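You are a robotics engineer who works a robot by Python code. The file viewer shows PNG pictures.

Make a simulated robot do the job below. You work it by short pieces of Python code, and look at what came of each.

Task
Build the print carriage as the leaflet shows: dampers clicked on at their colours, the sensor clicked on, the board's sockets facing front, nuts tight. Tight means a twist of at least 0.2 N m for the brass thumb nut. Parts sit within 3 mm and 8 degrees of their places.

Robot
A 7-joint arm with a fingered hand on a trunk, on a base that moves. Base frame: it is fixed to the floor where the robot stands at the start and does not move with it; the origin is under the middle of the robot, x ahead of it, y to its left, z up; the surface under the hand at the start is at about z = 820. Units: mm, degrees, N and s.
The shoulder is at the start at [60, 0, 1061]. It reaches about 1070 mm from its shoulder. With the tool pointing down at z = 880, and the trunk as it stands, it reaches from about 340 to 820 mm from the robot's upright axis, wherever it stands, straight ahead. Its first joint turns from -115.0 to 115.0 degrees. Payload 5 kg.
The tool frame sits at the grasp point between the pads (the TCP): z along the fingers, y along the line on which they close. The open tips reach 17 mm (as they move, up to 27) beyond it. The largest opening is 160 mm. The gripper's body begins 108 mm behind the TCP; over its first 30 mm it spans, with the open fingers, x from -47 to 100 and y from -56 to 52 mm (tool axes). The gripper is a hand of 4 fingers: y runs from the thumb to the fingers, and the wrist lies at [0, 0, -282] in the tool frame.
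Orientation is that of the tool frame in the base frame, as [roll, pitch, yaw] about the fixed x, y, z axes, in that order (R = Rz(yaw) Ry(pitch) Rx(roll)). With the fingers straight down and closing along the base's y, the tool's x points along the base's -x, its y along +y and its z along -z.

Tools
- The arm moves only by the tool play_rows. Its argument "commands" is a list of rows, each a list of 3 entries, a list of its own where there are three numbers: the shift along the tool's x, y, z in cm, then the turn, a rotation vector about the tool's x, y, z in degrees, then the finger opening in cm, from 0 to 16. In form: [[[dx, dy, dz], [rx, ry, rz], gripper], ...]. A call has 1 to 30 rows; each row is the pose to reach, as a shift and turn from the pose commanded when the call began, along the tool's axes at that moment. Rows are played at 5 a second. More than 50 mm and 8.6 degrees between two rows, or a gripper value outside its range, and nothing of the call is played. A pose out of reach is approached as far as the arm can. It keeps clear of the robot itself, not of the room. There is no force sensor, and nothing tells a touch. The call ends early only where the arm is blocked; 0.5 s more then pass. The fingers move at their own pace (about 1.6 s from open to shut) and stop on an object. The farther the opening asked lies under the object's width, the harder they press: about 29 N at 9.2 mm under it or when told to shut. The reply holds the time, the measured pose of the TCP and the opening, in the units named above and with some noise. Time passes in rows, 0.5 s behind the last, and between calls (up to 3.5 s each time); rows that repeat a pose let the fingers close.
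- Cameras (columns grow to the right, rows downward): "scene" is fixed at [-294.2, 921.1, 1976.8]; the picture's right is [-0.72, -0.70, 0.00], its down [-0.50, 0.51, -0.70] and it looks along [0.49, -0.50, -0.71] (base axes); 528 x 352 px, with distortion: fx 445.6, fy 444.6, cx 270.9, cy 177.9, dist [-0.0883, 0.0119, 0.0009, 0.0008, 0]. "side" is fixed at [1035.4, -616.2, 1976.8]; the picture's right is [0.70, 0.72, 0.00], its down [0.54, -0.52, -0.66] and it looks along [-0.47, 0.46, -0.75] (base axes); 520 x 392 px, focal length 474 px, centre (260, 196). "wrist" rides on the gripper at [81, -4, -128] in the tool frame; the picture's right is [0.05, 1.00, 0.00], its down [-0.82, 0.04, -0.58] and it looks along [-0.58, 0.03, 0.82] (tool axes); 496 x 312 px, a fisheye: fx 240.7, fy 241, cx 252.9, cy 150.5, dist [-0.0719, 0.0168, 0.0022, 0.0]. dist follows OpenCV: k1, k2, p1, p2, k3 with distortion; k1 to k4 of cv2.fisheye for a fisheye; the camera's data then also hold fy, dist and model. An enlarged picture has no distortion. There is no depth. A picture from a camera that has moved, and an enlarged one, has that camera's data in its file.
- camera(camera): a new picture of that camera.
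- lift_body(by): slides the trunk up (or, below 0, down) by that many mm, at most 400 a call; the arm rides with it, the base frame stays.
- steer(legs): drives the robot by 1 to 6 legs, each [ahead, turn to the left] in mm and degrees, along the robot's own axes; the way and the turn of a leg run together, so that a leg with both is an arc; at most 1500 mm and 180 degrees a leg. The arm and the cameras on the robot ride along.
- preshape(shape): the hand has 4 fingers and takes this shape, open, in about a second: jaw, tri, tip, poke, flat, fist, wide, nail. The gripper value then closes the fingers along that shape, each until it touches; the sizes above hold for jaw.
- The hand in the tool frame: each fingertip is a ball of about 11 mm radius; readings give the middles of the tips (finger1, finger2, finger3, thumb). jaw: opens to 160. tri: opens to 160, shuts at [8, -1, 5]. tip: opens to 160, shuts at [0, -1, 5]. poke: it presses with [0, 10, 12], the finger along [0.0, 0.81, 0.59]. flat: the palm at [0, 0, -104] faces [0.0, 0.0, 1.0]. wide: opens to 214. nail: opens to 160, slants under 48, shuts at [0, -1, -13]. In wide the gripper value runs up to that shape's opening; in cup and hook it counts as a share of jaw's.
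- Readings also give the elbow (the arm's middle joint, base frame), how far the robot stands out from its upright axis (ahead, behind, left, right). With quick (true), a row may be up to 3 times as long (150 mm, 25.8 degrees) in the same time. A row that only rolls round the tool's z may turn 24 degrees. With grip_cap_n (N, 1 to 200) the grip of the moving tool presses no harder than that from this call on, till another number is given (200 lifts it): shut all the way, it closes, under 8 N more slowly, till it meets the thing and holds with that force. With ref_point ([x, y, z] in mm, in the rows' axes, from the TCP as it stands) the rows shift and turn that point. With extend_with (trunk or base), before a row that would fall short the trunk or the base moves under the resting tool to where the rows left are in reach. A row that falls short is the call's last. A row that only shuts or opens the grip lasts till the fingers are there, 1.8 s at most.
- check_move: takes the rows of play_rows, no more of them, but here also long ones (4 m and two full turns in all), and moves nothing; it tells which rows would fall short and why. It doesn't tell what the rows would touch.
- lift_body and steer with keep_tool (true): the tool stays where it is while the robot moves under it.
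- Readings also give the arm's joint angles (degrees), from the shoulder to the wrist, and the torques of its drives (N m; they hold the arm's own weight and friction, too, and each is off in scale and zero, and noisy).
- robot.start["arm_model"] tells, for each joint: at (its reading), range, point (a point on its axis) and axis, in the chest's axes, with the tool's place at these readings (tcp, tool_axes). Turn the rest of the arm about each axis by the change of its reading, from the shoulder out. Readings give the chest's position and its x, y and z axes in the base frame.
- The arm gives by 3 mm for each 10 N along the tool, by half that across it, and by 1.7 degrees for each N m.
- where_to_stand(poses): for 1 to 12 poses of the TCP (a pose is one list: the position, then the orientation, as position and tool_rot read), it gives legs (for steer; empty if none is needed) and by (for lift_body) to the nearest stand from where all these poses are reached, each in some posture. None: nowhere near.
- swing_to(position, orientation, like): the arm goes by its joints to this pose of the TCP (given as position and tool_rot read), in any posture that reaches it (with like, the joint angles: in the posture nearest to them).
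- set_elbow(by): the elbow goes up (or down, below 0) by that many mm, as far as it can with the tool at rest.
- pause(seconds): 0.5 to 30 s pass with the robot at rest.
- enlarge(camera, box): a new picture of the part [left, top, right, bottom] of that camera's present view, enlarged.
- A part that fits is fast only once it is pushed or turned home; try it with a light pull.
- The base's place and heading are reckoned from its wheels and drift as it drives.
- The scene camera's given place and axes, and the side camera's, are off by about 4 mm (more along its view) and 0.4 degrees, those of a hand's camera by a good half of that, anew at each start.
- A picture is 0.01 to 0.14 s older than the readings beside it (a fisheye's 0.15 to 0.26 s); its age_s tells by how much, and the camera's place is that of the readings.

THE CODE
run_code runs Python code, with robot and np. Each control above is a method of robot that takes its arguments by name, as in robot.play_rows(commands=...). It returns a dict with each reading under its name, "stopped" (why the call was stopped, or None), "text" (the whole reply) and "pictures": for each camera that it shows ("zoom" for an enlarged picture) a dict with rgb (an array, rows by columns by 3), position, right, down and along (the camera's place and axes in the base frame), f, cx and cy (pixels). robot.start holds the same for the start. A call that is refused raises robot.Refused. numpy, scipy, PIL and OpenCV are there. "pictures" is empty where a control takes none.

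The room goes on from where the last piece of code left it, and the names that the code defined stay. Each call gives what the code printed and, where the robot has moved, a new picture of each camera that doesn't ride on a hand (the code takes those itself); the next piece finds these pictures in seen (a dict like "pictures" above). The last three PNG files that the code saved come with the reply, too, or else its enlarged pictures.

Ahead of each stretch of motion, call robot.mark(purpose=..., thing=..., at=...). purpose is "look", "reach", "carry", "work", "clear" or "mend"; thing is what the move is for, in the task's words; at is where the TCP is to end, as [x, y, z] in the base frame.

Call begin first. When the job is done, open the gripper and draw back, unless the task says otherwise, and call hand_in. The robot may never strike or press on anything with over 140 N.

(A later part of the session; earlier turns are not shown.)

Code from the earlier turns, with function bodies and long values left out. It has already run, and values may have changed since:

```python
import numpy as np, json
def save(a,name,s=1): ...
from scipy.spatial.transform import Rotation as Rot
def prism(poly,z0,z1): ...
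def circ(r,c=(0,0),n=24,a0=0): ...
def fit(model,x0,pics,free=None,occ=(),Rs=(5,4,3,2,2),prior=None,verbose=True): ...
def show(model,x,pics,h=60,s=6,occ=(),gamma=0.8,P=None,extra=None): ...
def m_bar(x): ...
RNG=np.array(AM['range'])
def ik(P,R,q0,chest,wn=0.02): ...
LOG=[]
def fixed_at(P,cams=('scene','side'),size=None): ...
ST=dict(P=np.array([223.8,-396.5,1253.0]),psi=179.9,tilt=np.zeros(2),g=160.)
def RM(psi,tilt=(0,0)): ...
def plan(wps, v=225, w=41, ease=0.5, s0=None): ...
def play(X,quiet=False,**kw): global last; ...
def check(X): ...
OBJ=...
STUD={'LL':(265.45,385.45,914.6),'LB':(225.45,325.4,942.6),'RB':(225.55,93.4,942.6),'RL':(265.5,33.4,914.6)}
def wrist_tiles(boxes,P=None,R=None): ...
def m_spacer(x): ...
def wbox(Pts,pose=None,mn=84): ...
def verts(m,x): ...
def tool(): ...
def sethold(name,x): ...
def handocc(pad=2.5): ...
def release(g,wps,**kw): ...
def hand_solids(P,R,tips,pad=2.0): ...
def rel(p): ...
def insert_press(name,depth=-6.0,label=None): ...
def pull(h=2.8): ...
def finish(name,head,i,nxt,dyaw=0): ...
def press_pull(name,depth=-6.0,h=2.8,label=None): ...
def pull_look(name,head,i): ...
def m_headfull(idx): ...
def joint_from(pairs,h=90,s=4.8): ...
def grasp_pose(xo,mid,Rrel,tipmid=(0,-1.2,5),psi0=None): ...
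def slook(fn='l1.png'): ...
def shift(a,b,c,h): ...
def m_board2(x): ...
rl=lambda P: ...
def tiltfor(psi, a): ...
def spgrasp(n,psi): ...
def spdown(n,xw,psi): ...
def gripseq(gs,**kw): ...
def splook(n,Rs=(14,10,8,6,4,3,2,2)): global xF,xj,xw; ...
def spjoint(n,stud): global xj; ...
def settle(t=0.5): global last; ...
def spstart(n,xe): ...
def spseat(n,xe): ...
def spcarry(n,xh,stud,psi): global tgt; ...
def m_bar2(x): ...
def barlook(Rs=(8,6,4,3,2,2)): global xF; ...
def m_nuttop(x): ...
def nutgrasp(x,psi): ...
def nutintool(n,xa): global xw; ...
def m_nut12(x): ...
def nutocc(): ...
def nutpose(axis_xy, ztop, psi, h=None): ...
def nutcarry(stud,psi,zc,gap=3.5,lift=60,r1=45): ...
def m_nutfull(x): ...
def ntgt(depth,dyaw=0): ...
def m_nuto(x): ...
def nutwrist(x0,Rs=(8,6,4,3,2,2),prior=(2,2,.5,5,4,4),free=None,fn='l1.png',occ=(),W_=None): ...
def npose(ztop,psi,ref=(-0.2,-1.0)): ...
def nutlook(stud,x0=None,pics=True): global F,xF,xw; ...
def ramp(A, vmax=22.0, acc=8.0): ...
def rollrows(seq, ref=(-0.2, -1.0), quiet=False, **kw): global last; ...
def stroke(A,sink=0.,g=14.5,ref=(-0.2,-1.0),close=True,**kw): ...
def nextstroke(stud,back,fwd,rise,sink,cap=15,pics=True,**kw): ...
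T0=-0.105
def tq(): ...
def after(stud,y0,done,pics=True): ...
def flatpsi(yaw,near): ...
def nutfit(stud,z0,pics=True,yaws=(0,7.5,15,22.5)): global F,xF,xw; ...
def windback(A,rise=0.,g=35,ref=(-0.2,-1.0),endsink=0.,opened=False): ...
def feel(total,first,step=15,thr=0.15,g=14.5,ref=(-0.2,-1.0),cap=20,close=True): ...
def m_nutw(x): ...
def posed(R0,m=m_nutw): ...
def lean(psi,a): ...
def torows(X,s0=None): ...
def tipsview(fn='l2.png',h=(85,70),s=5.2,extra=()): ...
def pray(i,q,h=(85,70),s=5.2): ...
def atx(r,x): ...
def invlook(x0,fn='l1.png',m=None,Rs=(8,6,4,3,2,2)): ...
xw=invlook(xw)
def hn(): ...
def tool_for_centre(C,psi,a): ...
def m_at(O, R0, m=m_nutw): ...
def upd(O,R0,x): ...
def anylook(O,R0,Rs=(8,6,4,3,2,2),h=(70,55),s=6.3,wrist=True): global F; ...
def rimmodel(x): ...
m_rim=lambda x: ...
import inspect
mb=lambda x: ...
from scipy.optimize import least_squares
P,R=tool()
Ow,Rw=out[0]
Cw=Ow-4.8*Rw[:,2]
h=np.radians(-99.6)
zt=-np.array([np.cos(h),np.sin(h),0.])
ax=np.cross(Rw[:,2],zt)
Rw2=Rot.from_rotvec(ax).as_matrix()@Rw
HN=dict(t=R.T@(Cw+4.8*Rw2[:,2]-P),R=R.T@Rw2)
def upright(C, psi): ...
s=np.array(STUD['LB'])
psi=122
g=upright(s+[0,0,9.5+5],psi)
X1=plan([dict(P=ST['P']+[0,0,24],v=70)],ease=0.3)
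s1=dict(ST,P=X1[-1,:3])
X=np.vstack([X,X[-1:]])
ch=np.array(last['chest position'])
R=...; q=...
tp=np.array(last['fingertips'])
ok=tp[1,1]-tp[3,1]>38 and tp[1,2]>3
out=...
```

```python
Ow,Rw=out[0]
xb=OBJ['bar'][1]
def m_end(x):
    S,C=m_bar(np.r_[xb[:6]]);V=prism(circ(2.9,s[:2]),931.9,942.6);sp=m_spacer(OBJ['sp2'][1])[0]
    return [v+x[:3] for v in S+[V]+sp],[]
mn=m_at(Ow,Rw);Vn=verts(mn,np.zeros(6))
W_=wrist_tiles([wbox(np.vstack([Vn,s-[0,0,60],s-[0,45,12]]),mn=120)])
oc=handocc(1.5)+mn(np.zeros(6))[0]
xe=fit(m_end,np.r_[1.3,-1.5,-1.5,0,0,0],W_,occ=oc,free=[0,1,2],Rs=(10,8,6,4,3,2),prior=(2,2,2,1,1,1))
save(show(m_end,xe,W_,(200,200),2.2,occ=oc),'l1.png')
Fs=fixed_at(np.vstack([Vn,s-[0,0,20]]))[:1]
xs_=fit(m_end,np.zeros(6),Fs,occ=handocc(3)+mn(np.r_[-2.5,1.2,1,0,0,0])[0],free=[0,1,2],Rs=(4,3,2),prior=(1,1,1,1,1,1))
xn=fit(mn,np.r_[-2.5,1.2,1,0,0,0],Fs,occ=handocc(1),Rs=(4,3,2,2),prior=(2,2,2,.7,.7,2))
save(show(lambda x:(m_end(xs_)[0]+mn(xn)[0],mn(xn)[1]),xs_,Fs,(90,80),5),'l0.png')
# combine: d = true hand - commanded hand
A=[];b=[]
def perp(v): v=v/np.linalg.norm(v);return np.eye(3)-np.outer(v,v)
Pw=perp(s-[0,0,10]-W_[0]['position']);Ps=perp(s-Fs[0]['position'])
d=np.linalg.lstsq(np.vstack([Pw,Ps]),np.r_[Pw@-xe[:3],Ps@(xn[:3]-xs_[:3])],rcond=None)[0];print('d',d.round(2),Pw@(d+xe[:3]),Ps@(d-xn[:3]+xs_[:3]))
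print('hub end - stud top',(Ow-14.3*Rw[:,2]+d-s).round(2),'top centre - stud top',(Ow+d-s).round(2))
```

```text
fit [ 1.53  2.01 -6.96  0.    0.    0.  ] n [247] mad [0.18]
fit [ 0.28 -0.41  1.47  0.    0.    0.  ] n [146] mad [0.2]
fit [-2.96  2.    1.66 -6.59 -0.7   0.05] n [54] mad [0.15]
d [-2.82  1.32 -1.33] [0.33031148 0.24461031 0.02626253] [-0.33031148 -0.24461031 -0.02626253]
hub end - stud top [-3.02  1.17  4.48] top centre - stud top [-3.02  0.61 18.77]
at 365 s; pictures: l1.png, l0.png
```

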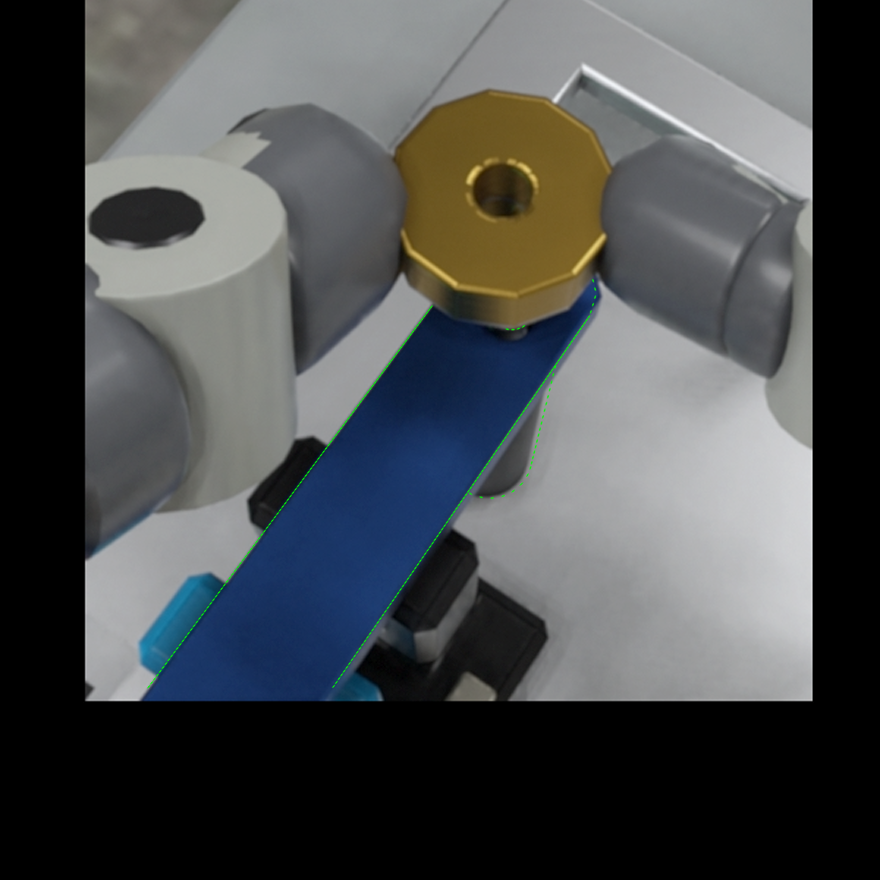

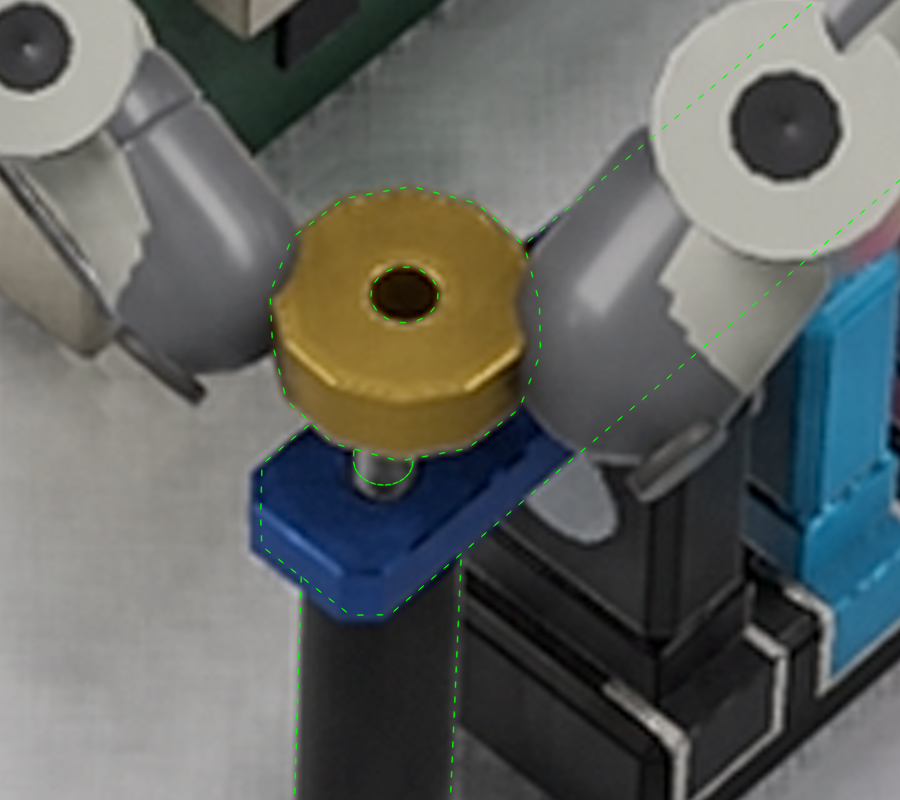

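```python
def m_end2(x):
    V=prism(circ(2.9,s[:2]),931.9,942.6);sp=m_spacer(OBJ['sp2'][1])[0]
    return [v+x[:3] for v in [V]+sp],[]
barS=lambda dd:[v+dd for v in m_bar(np.r_[225.2,209.5,931.7,0,0,0])[0]]
W_=wrist_tiles([wbox(np.vstack([s-[0,0,10.7],s-[0,0,84]]),mn=70)])
x0=np.r_[2.0,-1.5,-1.0,0,0,0]
oc=handocc(1.5)+mn(np.zeros(6))[0]
a=show(lambda x:(m_end2(x)[0]+barS(x[:3]),[]),x0,W_,(220,220),2,occ=oc)
Fs=fixed_at(np.vstack([Vn,s-[0,0,20]]))[:1]
b=show(lambda x:(m_end2(x)[0]+barS(x[:3]),[]),np.zeros(6),Fs,(55,55),8,occ=handocc(3)+mn(xn)[0])
save(a,'l1.png'); save(b,'l0.png')
```

```text
at 365 s; pictures: l1.png, l0.png
```

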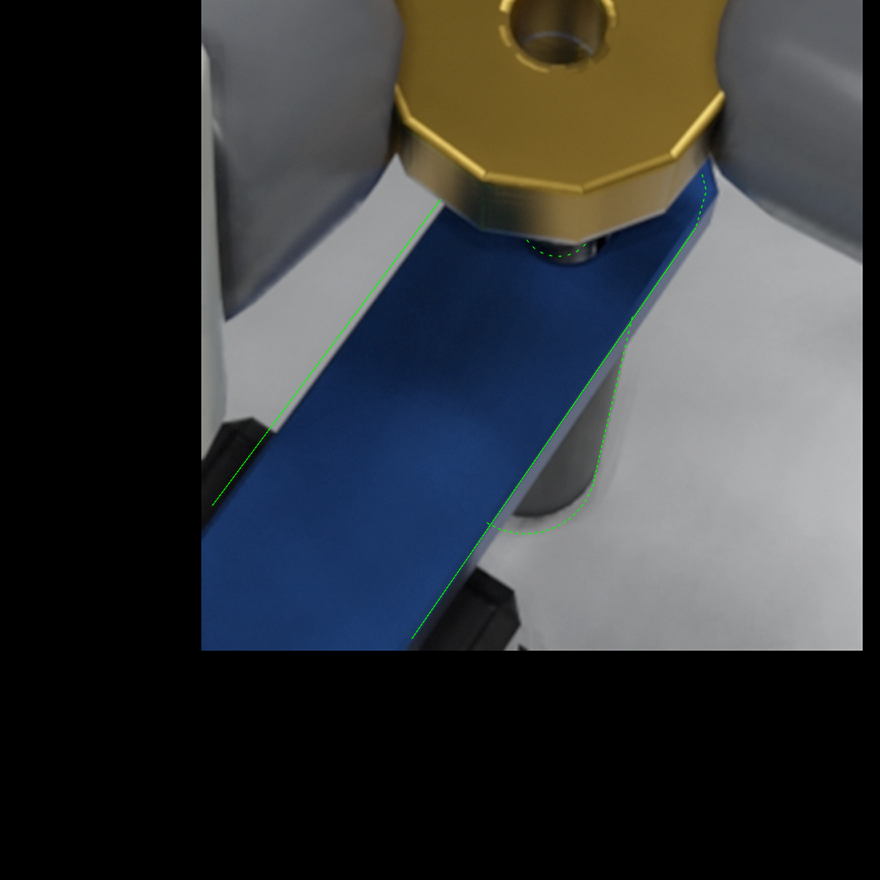

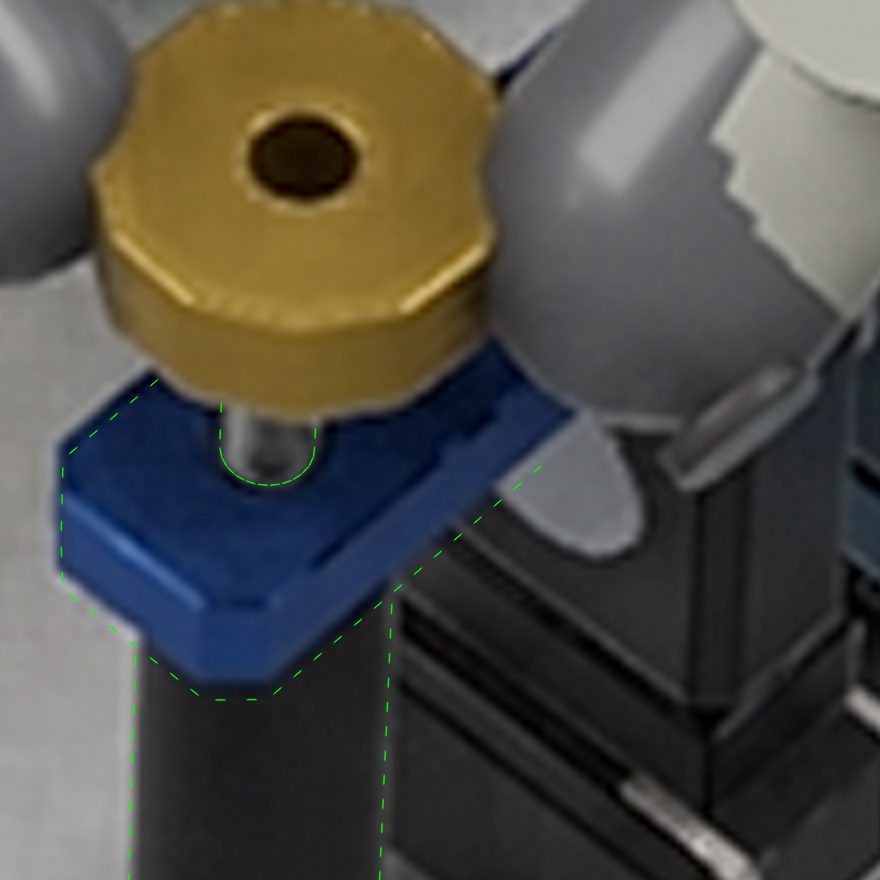

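```python
xe=np.r_[2.76,-1.0,-1.0]
d=np.linalg.lstsq(np.vstack([Pw,Ps]),np.r_[Pw@-xe[:3],Ps@(xn[:3])],rcond=None)[0];print('d',d.round(2),Pw@(d+xe[:3]),Ps@(d-xn[:3]))
print('hub end - stud top',(Ow-14.3*Rw[:,2]+d-s).round(2),'top centre - stud top',(Ow+d-s).round(2), 'axis',Rw[:,2].round(3))
print(np.array(last['position'])-ST['P'])
```

```text
d [-2.64  1.28  0.64] [0.19141495 0.14175127 0.01521909] [-0.19141495 -0.14175127 -0.01521909]
hub end - stud top [-2.84  1.13  6.44] top centre - stud top [-2.84  0.58 20.73] axis [ 0.    -0.039  0.999]
[-1.30733349  1.48073444  1.63554861]
at 365 s; pictures: none, as the robot has not moved
```

```python
P,R=tool();HN=dict(t=R.T@(Ow-P),R=R.T@Rw)
X=plan([dict(P=ST['P']+[2.8,-0.9,-4.4],v=30)],ease=0.2);X=np.vstack([X,X[-1:]]);play(X)
def overstud(d0):
    global Ow,Rw,xn,xe,W_,Fs
    O,R0=hn();m=m_at(O,R0);W_=wrist_tiles([wbox(np.vstack([verts(m,np.zeros(6)),s-[0,0,20]]),mn=110)])
    x=fit(m,np.zeros(6),W_,occ=handocc(1),Rs=(6,4,3,2,2),prior=(2,2,2,4,4,4));Ow,Rw=upd(O,R0,x);mn=m_at(Ow,Rw)
    Fs=fixed_at(np.vstack([verts(mn,np.r_[d0,0,0,0]),s-[0,0,20]]))[:1]
    xn=fit(mn,np.r_[d0,0,0,0],Fs,occ=handocc(1),Rs=(4,3,2,2),prior=(2,2,2,.7,.7,2))
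    oc=handocc(1.5)+mn(np.zeros(6))[0]
    a=show(lambda x:(m_end2(x)[0][:1]+barS(x[:3]),[]),np.r_[-np.array(d0),0,0,0],W_,(110,110),4,occ=oc,P=s-[0,0,5]-d0)
    b=show(lambda x:(m_end2(x)[0][:1]+mn(xn)[0],mn(xn)[1]),np.zeros(6),Fs,(55,55),8,occ=handocc(1),P=s+[0,0,3],extra=[np.array([s-[0,0,11],s+[0,0,(Ow+d0-s)[2]]])])
    save(np.hstack([a,b]),'l0.png');print('scene shift perp',(Ps@(xn[:3]-d0)).round(2),'top centre - stud',(Ow+d0-s).round(2),'axis',Rw[:,2].round(3))
overstud(d)
```

```text
rows 3 t 365.4 cmd [230.7 319.9 954.7] psi 122.0 g 14.5 | read-cmd [-0.4  0.4  0.5] rot [-0.27  0.09  0.04] grip 21.0
  tips [[30.2, 94.5, 5.0], [0.3, 20.3, 5.4], [-29.9, 93.7, 5.3], [-0.1, -21.6, 3.3]] 
  q [25.3, 43.0, 47.4, 125.1, 22.2, 52.4, -59.1] tau [-0.04, -19.14, 7.01, -4.52, 0.89, 1.17, -0.15] cz 1146.4
fit [ 0.08  0.11 -0.05 -0.73  0.91  1.51] n [105] mad [0.14]
fit [-2.82  2.    1.88 -4.95 -3.21 -0.79] n [52] mad [0.21]
scene shift perp [0.37 0.09 0.14] top centre - stud [ 0.04 -0.22 16.29] axis [ 0.017 -0.026  1.   ]
at 365 s; pictures: scene, side, l0.png
```

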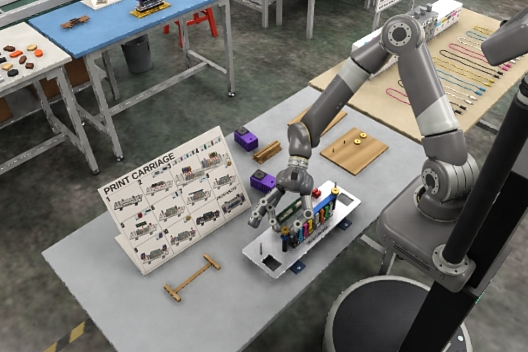

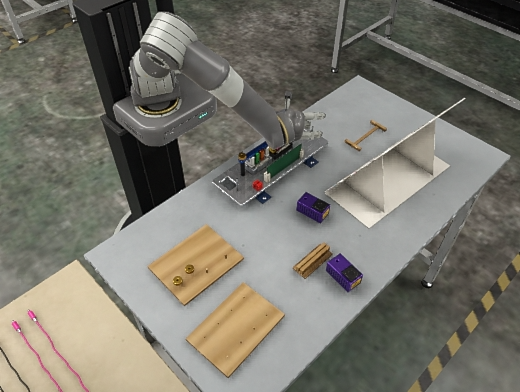

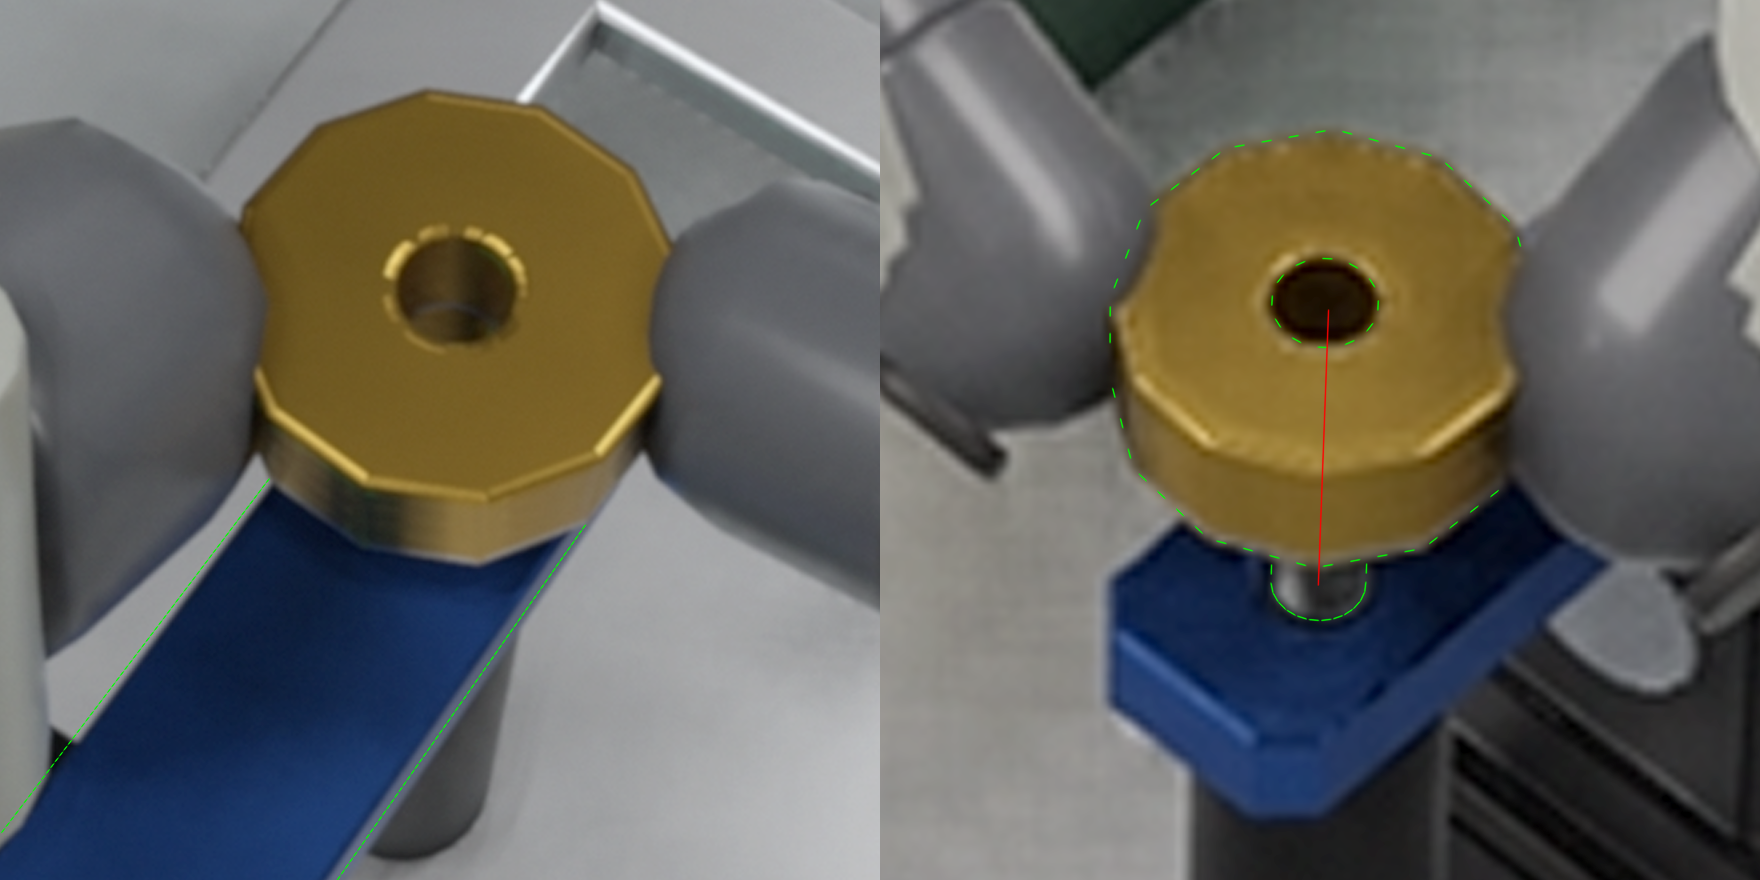

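```python
P,R=tool();HN=dict(t=R.T@(Ow-P),R=R.T@Rw)
X=plan([dict(P=ST['P']+[-0.25,0.25,-8.4],v=18)],ease=0.2);X=np.vstack([X,X[-1:]]);play(X)
overstud(d)
```

```text
rows 5 t 366.6 cmd [230.5 320.2 946.3] psi 122.0 g 14.5 | read-cmd [-0.7  0.8  1.5] rot [-0.16  0.1   0.06] grip 21.0
  tips [[30.2, 94.5, 5.0], [0.3, 20.3, 5.4], [-29.9, 93.7, 5.3], [-0.1, -21.6, 3.3]] 
  q [24.9, 44.2, 46.9, 125.0, 22.3, 51.3, -59.4] tau [0.83, -19.76, 6.73, -4.47, 0.98, 1.03, -0.17] cz 1146.4
fit [-0.05 -0.04  0.05  0.79  0.18 -0.34] n [105] mad [0.17]
fit [-2.93  1.83  0.89 -5.86 -0.89 -0.61] n [53] mad [0.1]
scene shift perp [-0.06  0.29 -0.2 ] top centre - stud [-0.26 -0.01  7.93] axis [ 0.02  -0.04   0.999]
at 367 s; pictures: scene, side, l0.png
```

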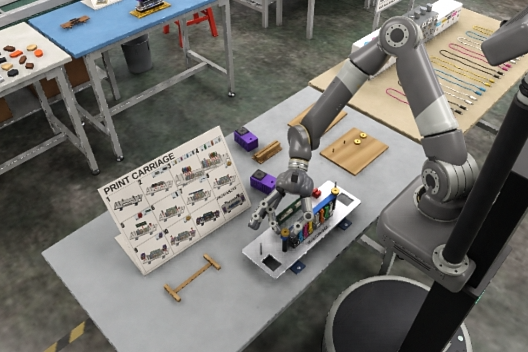

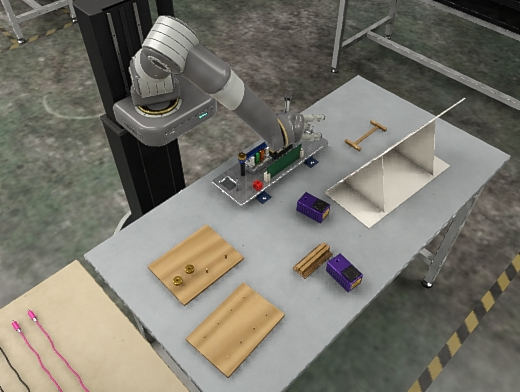

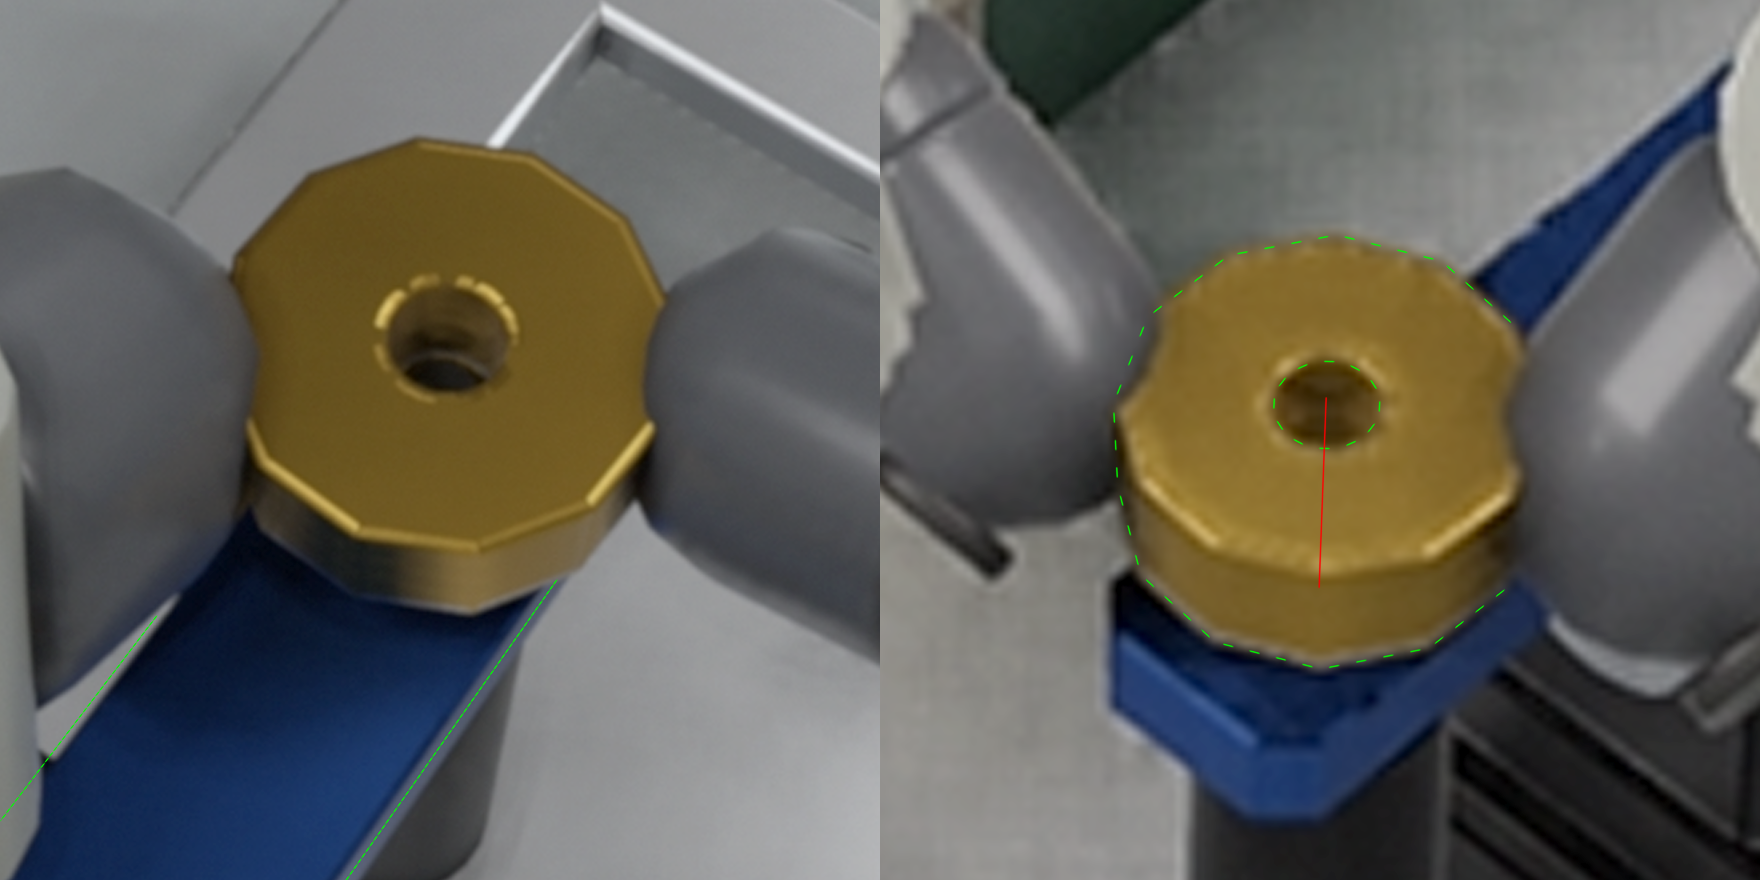

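```python
for st,r in LOG:
    if abs(st['P'][0]-226)<6 and abs(st['P'][1]-94)<6 and 940<st['P'][2]<965 and r['shape']=='tip':
        print(r['clock'],st['P'].round(1),round(st['psi']),st['g'],(np.array(r['position'])-st['P']).round(1),r['fingertips'][1],r['fingertips'][3],'tq',round(r['joint torques'][6]-T0,2))
print(np.degrees(np.arctan2(Rw[1,0],Rw[0,0])));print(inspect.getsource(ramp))
```

```text
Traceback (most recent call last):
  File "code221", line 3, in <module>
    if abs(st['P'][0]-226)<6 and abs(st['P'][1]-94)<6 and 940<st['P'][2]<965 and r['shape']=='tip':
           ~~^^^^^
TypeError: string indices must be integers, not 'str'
at 367 s; pictures: none, as the robot has not moved
```

```python
for st,r in LOG:
    if isinstance(st,dict) and 'P' in st and abs(st['P'][0]-226)<6 and abs(st['P'][1]-94)<6 and 940<st['P'][2]<965 and r['shape']=='tip':
        print(r['clock'],st['P'].round(1),round(st['psi']),st['g'],(np.array(r['position'])-st['P']).round(1),r['fingertips'][1],r['fingertips'][3],'tq',round(r['joint torques'][6]-T0,2))
print(np.degrees(np.arctan2(Rw[1,0],Rw[0,0])))
```

```text
247.2 [224.3  93.9 963.5] 258 14.5 [1.4 0.8 0.2] [-0.4, 18.9, 6.6] [0.0, -21.5, 3.5] tq -0.01
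248.4 [226.4  94.3 956.3] 258 14.5 [0.8 0.3 0.8] [-0.4, 18.9, 6.6] [0.0, -21.5, 3.5] tq 0.03
249.4 [225.4  93.9 953.2] 258 14.5 [0.6 1.  0.6] [-0.4, 18.9, 6.6] [0.0, -21.5, 3.5] tq -0.04
250.3 [225.4  93.9 950.2] 258 14.5 [0.6 0.8 1.7] [-0.4, 18.9, 6.6] [0.0, -21.5, 3.5] tq -0.03
254.2 [225.7  93.3 949.6] -62 14.5 [0.3 0.8 2.3] [-0.4, 18.9, 6.6] [0.5, -22.2, 4.1] tq 0.01
258.8 [225.5  94.1 950.6] 245 35.0 [-0.3  0.7  0.8] [-0.2, 27.9, 5.8] [-0.2, -30.1, 4.1] tq 0.04
264.3 [225.6  93.4 949.9] -69 14.5 [-0.4  0.8  0.9] [0.4, 18.5, 5.9] [0.1, -23.2, 4.0] tq 0.01
269.5 [225.4  93.9 950.3] 260 35.0 [-0.5  1.   2.2] [-0.2, 28.3, 6.1] [-0.4, -29.4, 3.1] tq 0.02
274.5 [225.6  93.4 949.8] -69 14.5 [-1.5  0.  -0.4] [0.0, 18.6, 5.9] [0.8, -22.9, 2.9] tq -0.01
279.3 [225.4  93.8 950.4] 262 35.0 [-0.   0.8  2. ] [0.1, 27.5, 6.6] [-0.6, -29.8, 4.4] tq 0.03
282.4 [227.3  94.4 950.2] 111 14.5 [-0.7  1.6  0.3] [-0.3, 18.8, 5.1] [0.6, -22.6, 3.0] tq 0.02
283.4 [227.5  93.9 950.2] 81 14.5 [-0.6  1.9  0.3] [-0.3, 18.8, 5.1] [0.6, -22.6, 3.0] tq -0.04
284.1 [227.4  93.4 950.2] 51 14.5 [-0.2  1.5  0.5] [-0.3, 18.8, 5.1] [0.6, -22.6, 3.0] tq -0.01
284.8 [227.   93.  950.2] 21 14.5 [-0.9  1.4  0.4] [-0.3, 18.8, 5.1] [0.6, -22.6, 3.0] tq -0.04
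285.5 [226.5  92.9 950.2] -9 14.5 [0.4 0.9 1.1] [-0.3, 18.8, 5.1] [0.6, -22.6, 3.0] tq -0.03
286.2 [226.   93.  950.2] -39 14.5 [0.4 0.8 1.2] [-0.3, 18.8, 5.1] [0.6, -22.6, 3.0] tq 0.02
286.9 [225.6  93.4 950.2] -69 14.5 [-0.1 -0.3  1.1] [-0.3, 18.8, 5.1] [0.6, -22.6, 3.0] tq -0.06
290.5 [227.1  94.7 950.2] 127 35.0 [-0.3  0.9  0.8] [0.0, 28.0, 6.2] [-0.4, -29.9, 4.3] tq 0.01
291.1 [227.1  94.7 948.7] 127 35.0 [-0.6  1.5  2.2] [0.0, 28.0, 6.2] [-0.4, -29.9, 4.3] tq 0.01
293.4 [227.4  94.2 948.6] 97 14.5 [-0.1 -0.5  1.7] [0.3, 18.9, 6.1] [-0.2, -23.2, 4.1] tq -0.01
294.4 [227.4  93.7 948.6] 67 14.5 [-0.3 -0.2  1.6] [0.3, 18.9, 6.1] [-0.2, -23.2, 4.1] tq -0.01
295.3 [227.2  93.2 948.6] 37 14.5 [-0.4  0.1  1.3] [0.3, 18.9, 6.1] [-0.2, -23.2, 4.1] tq -0.03
296.1 [226.8  92.9 948.6] 7 14.5 [-12.7  -0.   -1.1] [0.2, 15.2, 5.6] [-0.7, -20.7, 4.1] tq 0.42
297.5 [226.8  92.9 953.1] 7 35.0 [-0.8  0.2  1.9] [-0.3, 28.8, 5.9] [0.3, -29.9, 4.1] tq 0.03
299.7 [226.9  94.8 948.4] 142 35.0 [-0.3  0.8  0.9] [-0.8, 27.6, 6.4] [0.3, -29.9, 4.1] tq 0.01
301.5 [227.2  94.6 948.4] 122 14.5 [-0.4  0.5  0.4] [0.3, 19.6, 5.0] [-0.2, -22.2, 2.8] tq 0.03
302.2 [227.4  94.3 948.4] 104 14.5 [-1.2  1.2  0.4] [0.3, 19.6, 5.0] [-0.2, -22.2, 2.8] tq 0.04
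303.0 [227.5  94.  948.4] 86 14.5 [-1.2  1.6  0.5] [0.3, 19.6, 5.0] [-0.2, -22.2, 2.8] tq 0.05
303.8 [227.5  93.7 948.4] 68 14.5 [-1.1  1.9  0.7] [0.3, 19.6, 5.0] [-0.2, -22.2, 2.8] tq 0.07
304.5 [227.3  93.4 948.4] 50 14.5 [-0.8  1.8  0.5] [0.3, 19.6, 5.0] [-0.2, -22.2, 2.8] tq 0.16
307.1 [226.9  94.8 948.4] 141 35.0 [ 0.1 -0.   0.7] [0.7, 28.3, 6.5] [0.8, -30.3, 3.9] tq 0.0
308.9 [227.1  94.7 948.4] 126 14.5 [-0.3 -0.1  0.7] [0.2, 19.3, 5.4] [0.3, -22.2, 3.4] tq 0.16
309.7 [227.3  94.5 948.4] 111 14.5 [-0.5 -0.1  1. ] [0.2, 19.3, 5.4] [0.3, -22.2, 3.4] tq 0.23
310.4 [227.4  94.2 948.4] 96 14.5 [0.2 1.4 1.3] [0.2, 19.3, 5.4] [0.3, -22.2, 3.4] tq 0.39
312.4 [227.4  94.2 948.4] 96 36.0 [0.2 1.6 1.2] [0.2, 29.8, 7.4] [0.5, -30.9, 4.3] tq 0.0
116.08720030060049
at 367 s; pictures: none, as the robot has not moved
```

```python
def rollX(c,psi0,psi1,z0,z1,g,ref=(-0.2,-1.0),B=None):
    A=abs(psi1-psi0);B=ramp(A,23,12) if B is None else B;o=[]
    for a in B:
        p=psi0+np.sign(psi1-psi0)*a;o.append(np.r_[np.r_[c[:2],0][:2]-(RM(p)@np.r_[ref,0])[:2],z0+(z1-z0)*a/A,p,0,0,g])
    return np.array(o)
cN=s[:2]-np.array([-1.0,0.3])
pA=150.;PA=np.r_[cN-(RM(pA)@[-0.2,-1,0])[:2],957.]
XA=release(38,[dict(P=PA,psi=pA,tilt=np.zeros(2))],ease=0.4)
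XB=rollX(cN,pA,320,957,953.2,38);XB[-3:,6]=38
X=np.vstack([XA,XB,XB[-1:]]);print(X.round(1))
for x in XA[::2]:
    R=RM(x[3],x[4:6]);print((x[:3]+np.array([[0,29,6],[0,-31.5,4]])@R.T-s).round(1).tolist())
check(X)
```

```text
[[230.5 320.2 946.3 122.   49.1  29.   38. ]
 [230.3 320.4 946.6 122.9  47.6  28.1  38. ]
 [230.  320.9 947.6 125.4  43.1  25.4  38. ]
 [229.5 321.6 948.9 129.   36.9  21.8  38. ]
 [229.1 322.4 950.3 132.5  30.7  18.1  38. ]
 [228.6 323.1 951.6 136.   24.5  14.5  38. ]
 [228.2 323.9 953.  139.5  18.4  10.8  38. ]
 [227.7 324.6 954.3 143.   12.2   7.2  38. ]
 [227.2 325.3 955.7 146.6   6.    3.6  38. ]
 [226.9 325.9 956.7 149.1   1.5   0.9  38. ]
 [226.8 326.1 957.  150.    0.    0.   38. ]
 [226.6 326.1 956.8 158.7   0.    0.   38. ]
 [226.3 326.1 956.3 179.1   0.    0.   38. ]
 [225.9 326.  955.8 201.5   0.    0.   38. ]
 [225.6 325.7 955.3 223.8   0.    0.   38. ]
 [225.5 325.3 954.9 246.2   0.    0.   38. ]
 [225.4 324.9 954.4 268.5   0.    0.   38. ]
 [225.6 324.6 953.9 290.9   0.    0.   38. ]
 [225.8 324.3 953.4 311.3   0.    0.   38. ]
 [226.  324.2 953.2 320.    0.    0.   38. ]
 [226.  324.2 953.2 320.    0.    0.   38. ]]
[[27.2, 14.2, 1.0], [-23.6, -18.7, 0.8]]
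[[26.3, 15.5, 3.0], [-23.2, -19.3, 0.4]]
[[23.8, 18.6, 6.3], [-21.4, -21.2, 0.6]]
[[20.7, 21.8, 8.2], [-18.8, -23.6, 2.9]]
[[17.4, 24.7, 8.7], [-15.9, -25.8, 7.4]]
[[15.8, 25.8, 8.4], [-14.4, -26.6, 10.4]]
21 every row is in reach
at 367 s; pictures: scene, side
```

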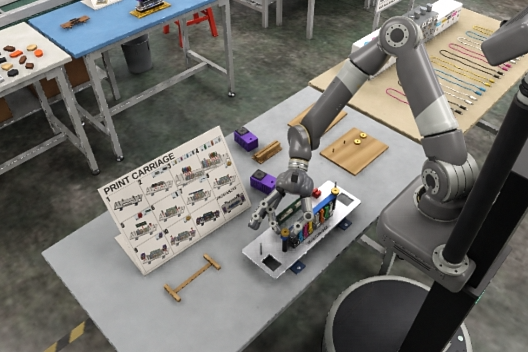

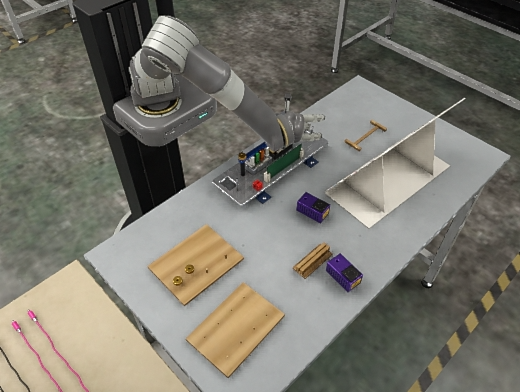

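```python
robot.mark(purpose='reach',thing='brass thumb nut',at=rl(X[-1,:3]))
play(X)
OFFN=np.array([-1.0,0.3])
nutfit('LB',950.0)
```

```text
rows 21 t 371.8 cmd [226.  324.2 953.2] psi 320.0 g 38.0 | read-cmd [-0.9  0.3  2. ] rot [-0.04  0.42  0.1 ] grip 37.7
  tips [[30.0, 124.9, -15.4], [0.8, 29.5, 6.0], [-29.7, 124.0, -14.4], [-0.2, -32.0, 4.1]] 
  q [4.0, 29.0, 61.5, 122.8, -49.6, 56.2, -166.2] tau [0.56, -15.0, 4.91, -7.81, -0.04, 0.18, -0.08] cz 1146.4
fit [227.87 326.24 949.88  -1.97   1.62   0.12] n [155] mad [0.09]
nut top in tool [ 0.16 -2.79  3.32] lean in tool (deg, to +x,+y) [1.14 1.16]
fit [225.39 325.36 949.91  -2.47  -0.2    0.3 ] n [62, 50] mad [0.26, 0.36]
yaw mod 30 28.0 fixed - stud [-0.06 -0.04  7.31] top z 949.91
at 372 s; pictures: scene, side, l1.png, l0.png
```

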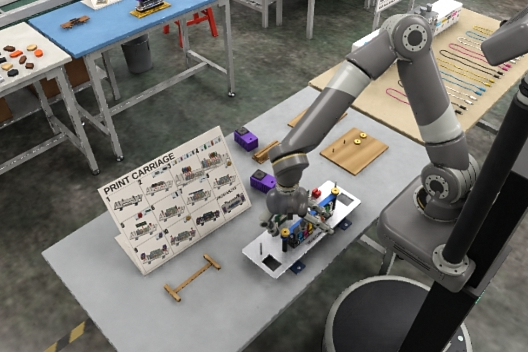

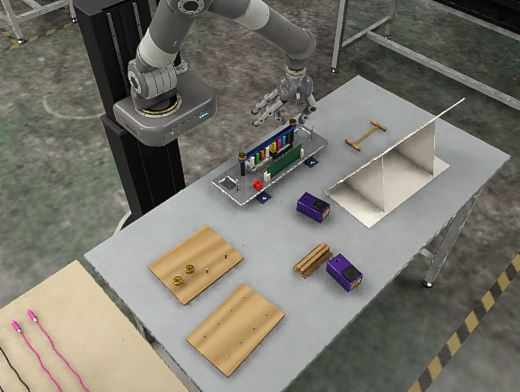

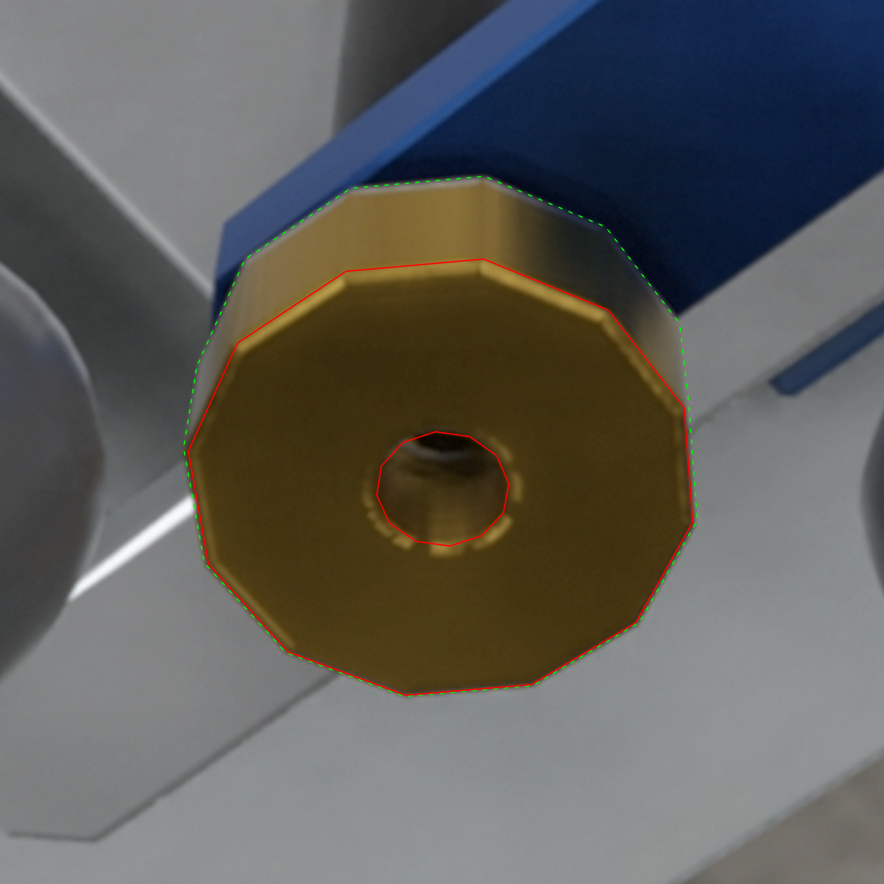

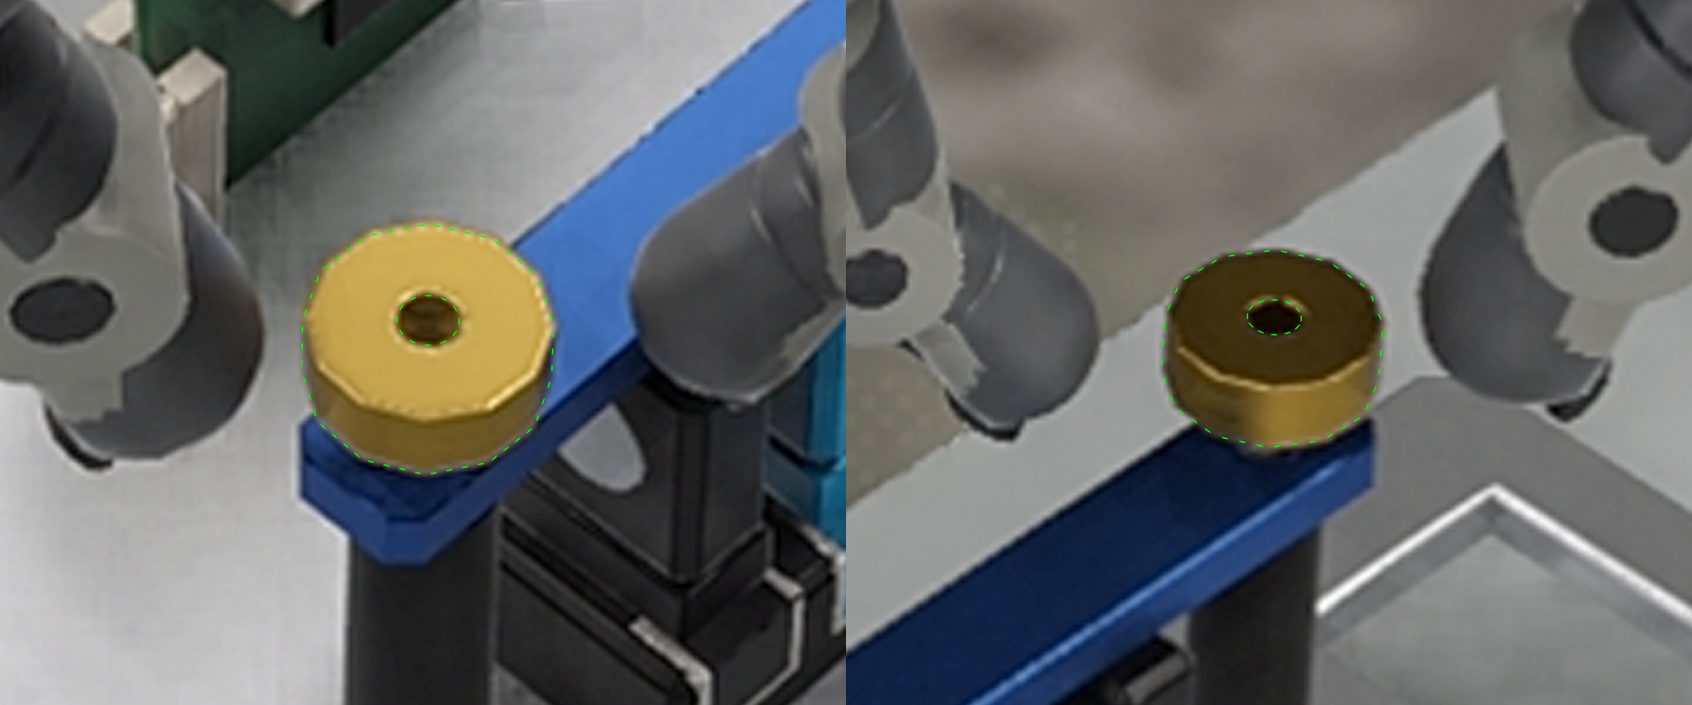

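```python
cN=np.array([227.4,326.0]);OFFN=s[:2]-cN;ZOFF=0.3
def strokeX(c,psi0,psi1,z0,z1,g=14.5,early=False):
    X=rollX(c,psi0,psi1,z0,z1,g,B=ramp(abs(psi1-psi0),23,9))
    if early: X[:,2]=np.interp(np.arange(len(X)),[-1,1],[z0,z1])
    return X
def at(c,psi,z,g): return np.r_[c[:2]-(RM(psi)@[-0.2,-1,0])[:2],z,psi,0,0,g]
X=np.vstack([at(cN,320,953.0,34),at(cN,320,953.0,14.5),strokeX(cN,320,-10,953.0,951.6,early=True)]);print(X.round(1))
y0=xw[3]
if check(X):
    robot.mark(purpose='work',thing='brass thumb nut',at=rl(X[-1,:3]))
    play(X,grip_cap_n=18)
    x0=np.r_[cN,949.0-ZOFF,y0-330,0,0];sethold('nutD',x0);nutlook('LB');print('yaw lag',round((xw[3]-x0[3]+15)%30-15,2),'tq',tq())
```

```text
[[226.9 325.1 953.  320.    0.    0.   34. ]
 [226.9 325.1 953.  320.    0.    0.   14.5]
 [226.8 325.2 952.3 313.5   0.    0.   14.5]
 [226.6 325.3 951.6 298.4   0.    0.   14.5]
 [226.4 325.7 951.6 276.4   0.    0.   14.5]
 [226.4 326.1 951.6 254.3   0.    0.   14.5]
 [226.5 326.5 951.6 232.2   0.    0.   14.5]
 [226.7 326.8 951.6 210.2   0.    0.   14.5]
 [227.1 327.  951.6 188.1   0.    0.   14.5]
 [227.4 327.  951.6 166.    0.    0.   14.5]
 [227.8 326.9 951.6 144.    0.    0.   14.5]
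 [228.1 326.7 951.6 121.9   0.    0.   14.5]
 [228.4 326.4 951.6  99.8   0.    0.   14.5]
 [228.4 326.  951.6  77.8   0.    0.   14.5]
 [228.3 325.6 951.6  55.7   0.    0.   14.5]
 [228.1 325.3 951.6  33.6   0.    0.   14.5]
 [227.8 325.1 951.6  11.6   0.    0.   14.5]
 [227.5 325.  951.6  -3.5   0.    0.   14.5]
 [227.4 325.  951.6 -10.    0.    0.   14.5]]
19 every row is in reach
rows 19 t 376.5 cmd [227.4 325.  951.6] psi -10.0 g 14.5 | read-cmd [-1.1  1.3  2.5] rot [0.03 0.2  0.1 ] grip 23.1
  tips [[29.5, 94.8, 5.0], [-0.3, 19.4, 5.2], [-30.3, 99.0, 4.2], [-0.2, -22.2, 3.1]] 
  q [-50.2, 16.4, -1.9, 122.6, -11.5, 47.9, 134.9] tau [0.7, -19.08, -1.02, -8.89, -0.01, -0.11, -0.15] cz 1146.4
fit [ 228.08  325.98  948.91 -323.43    0.19    0.48] n [98] mad [0.05]
nut top in tool [ 0.47 -1.1   2.69] lean in tool (deg, to +x,+y) [0.5  0.11]
fit [ 225.33  325.32  948.9  -323.57   -0.27    0.35] n [38, 31] mad [0.2, 0.38]
cmd z 949.0 fixed - stud [-0.12 -0.08  6.3 ] top z 948.9
yaw lag 8.54 tq -0.045
at 377 s; pictures: scene, side, l1.png, l0.png
```

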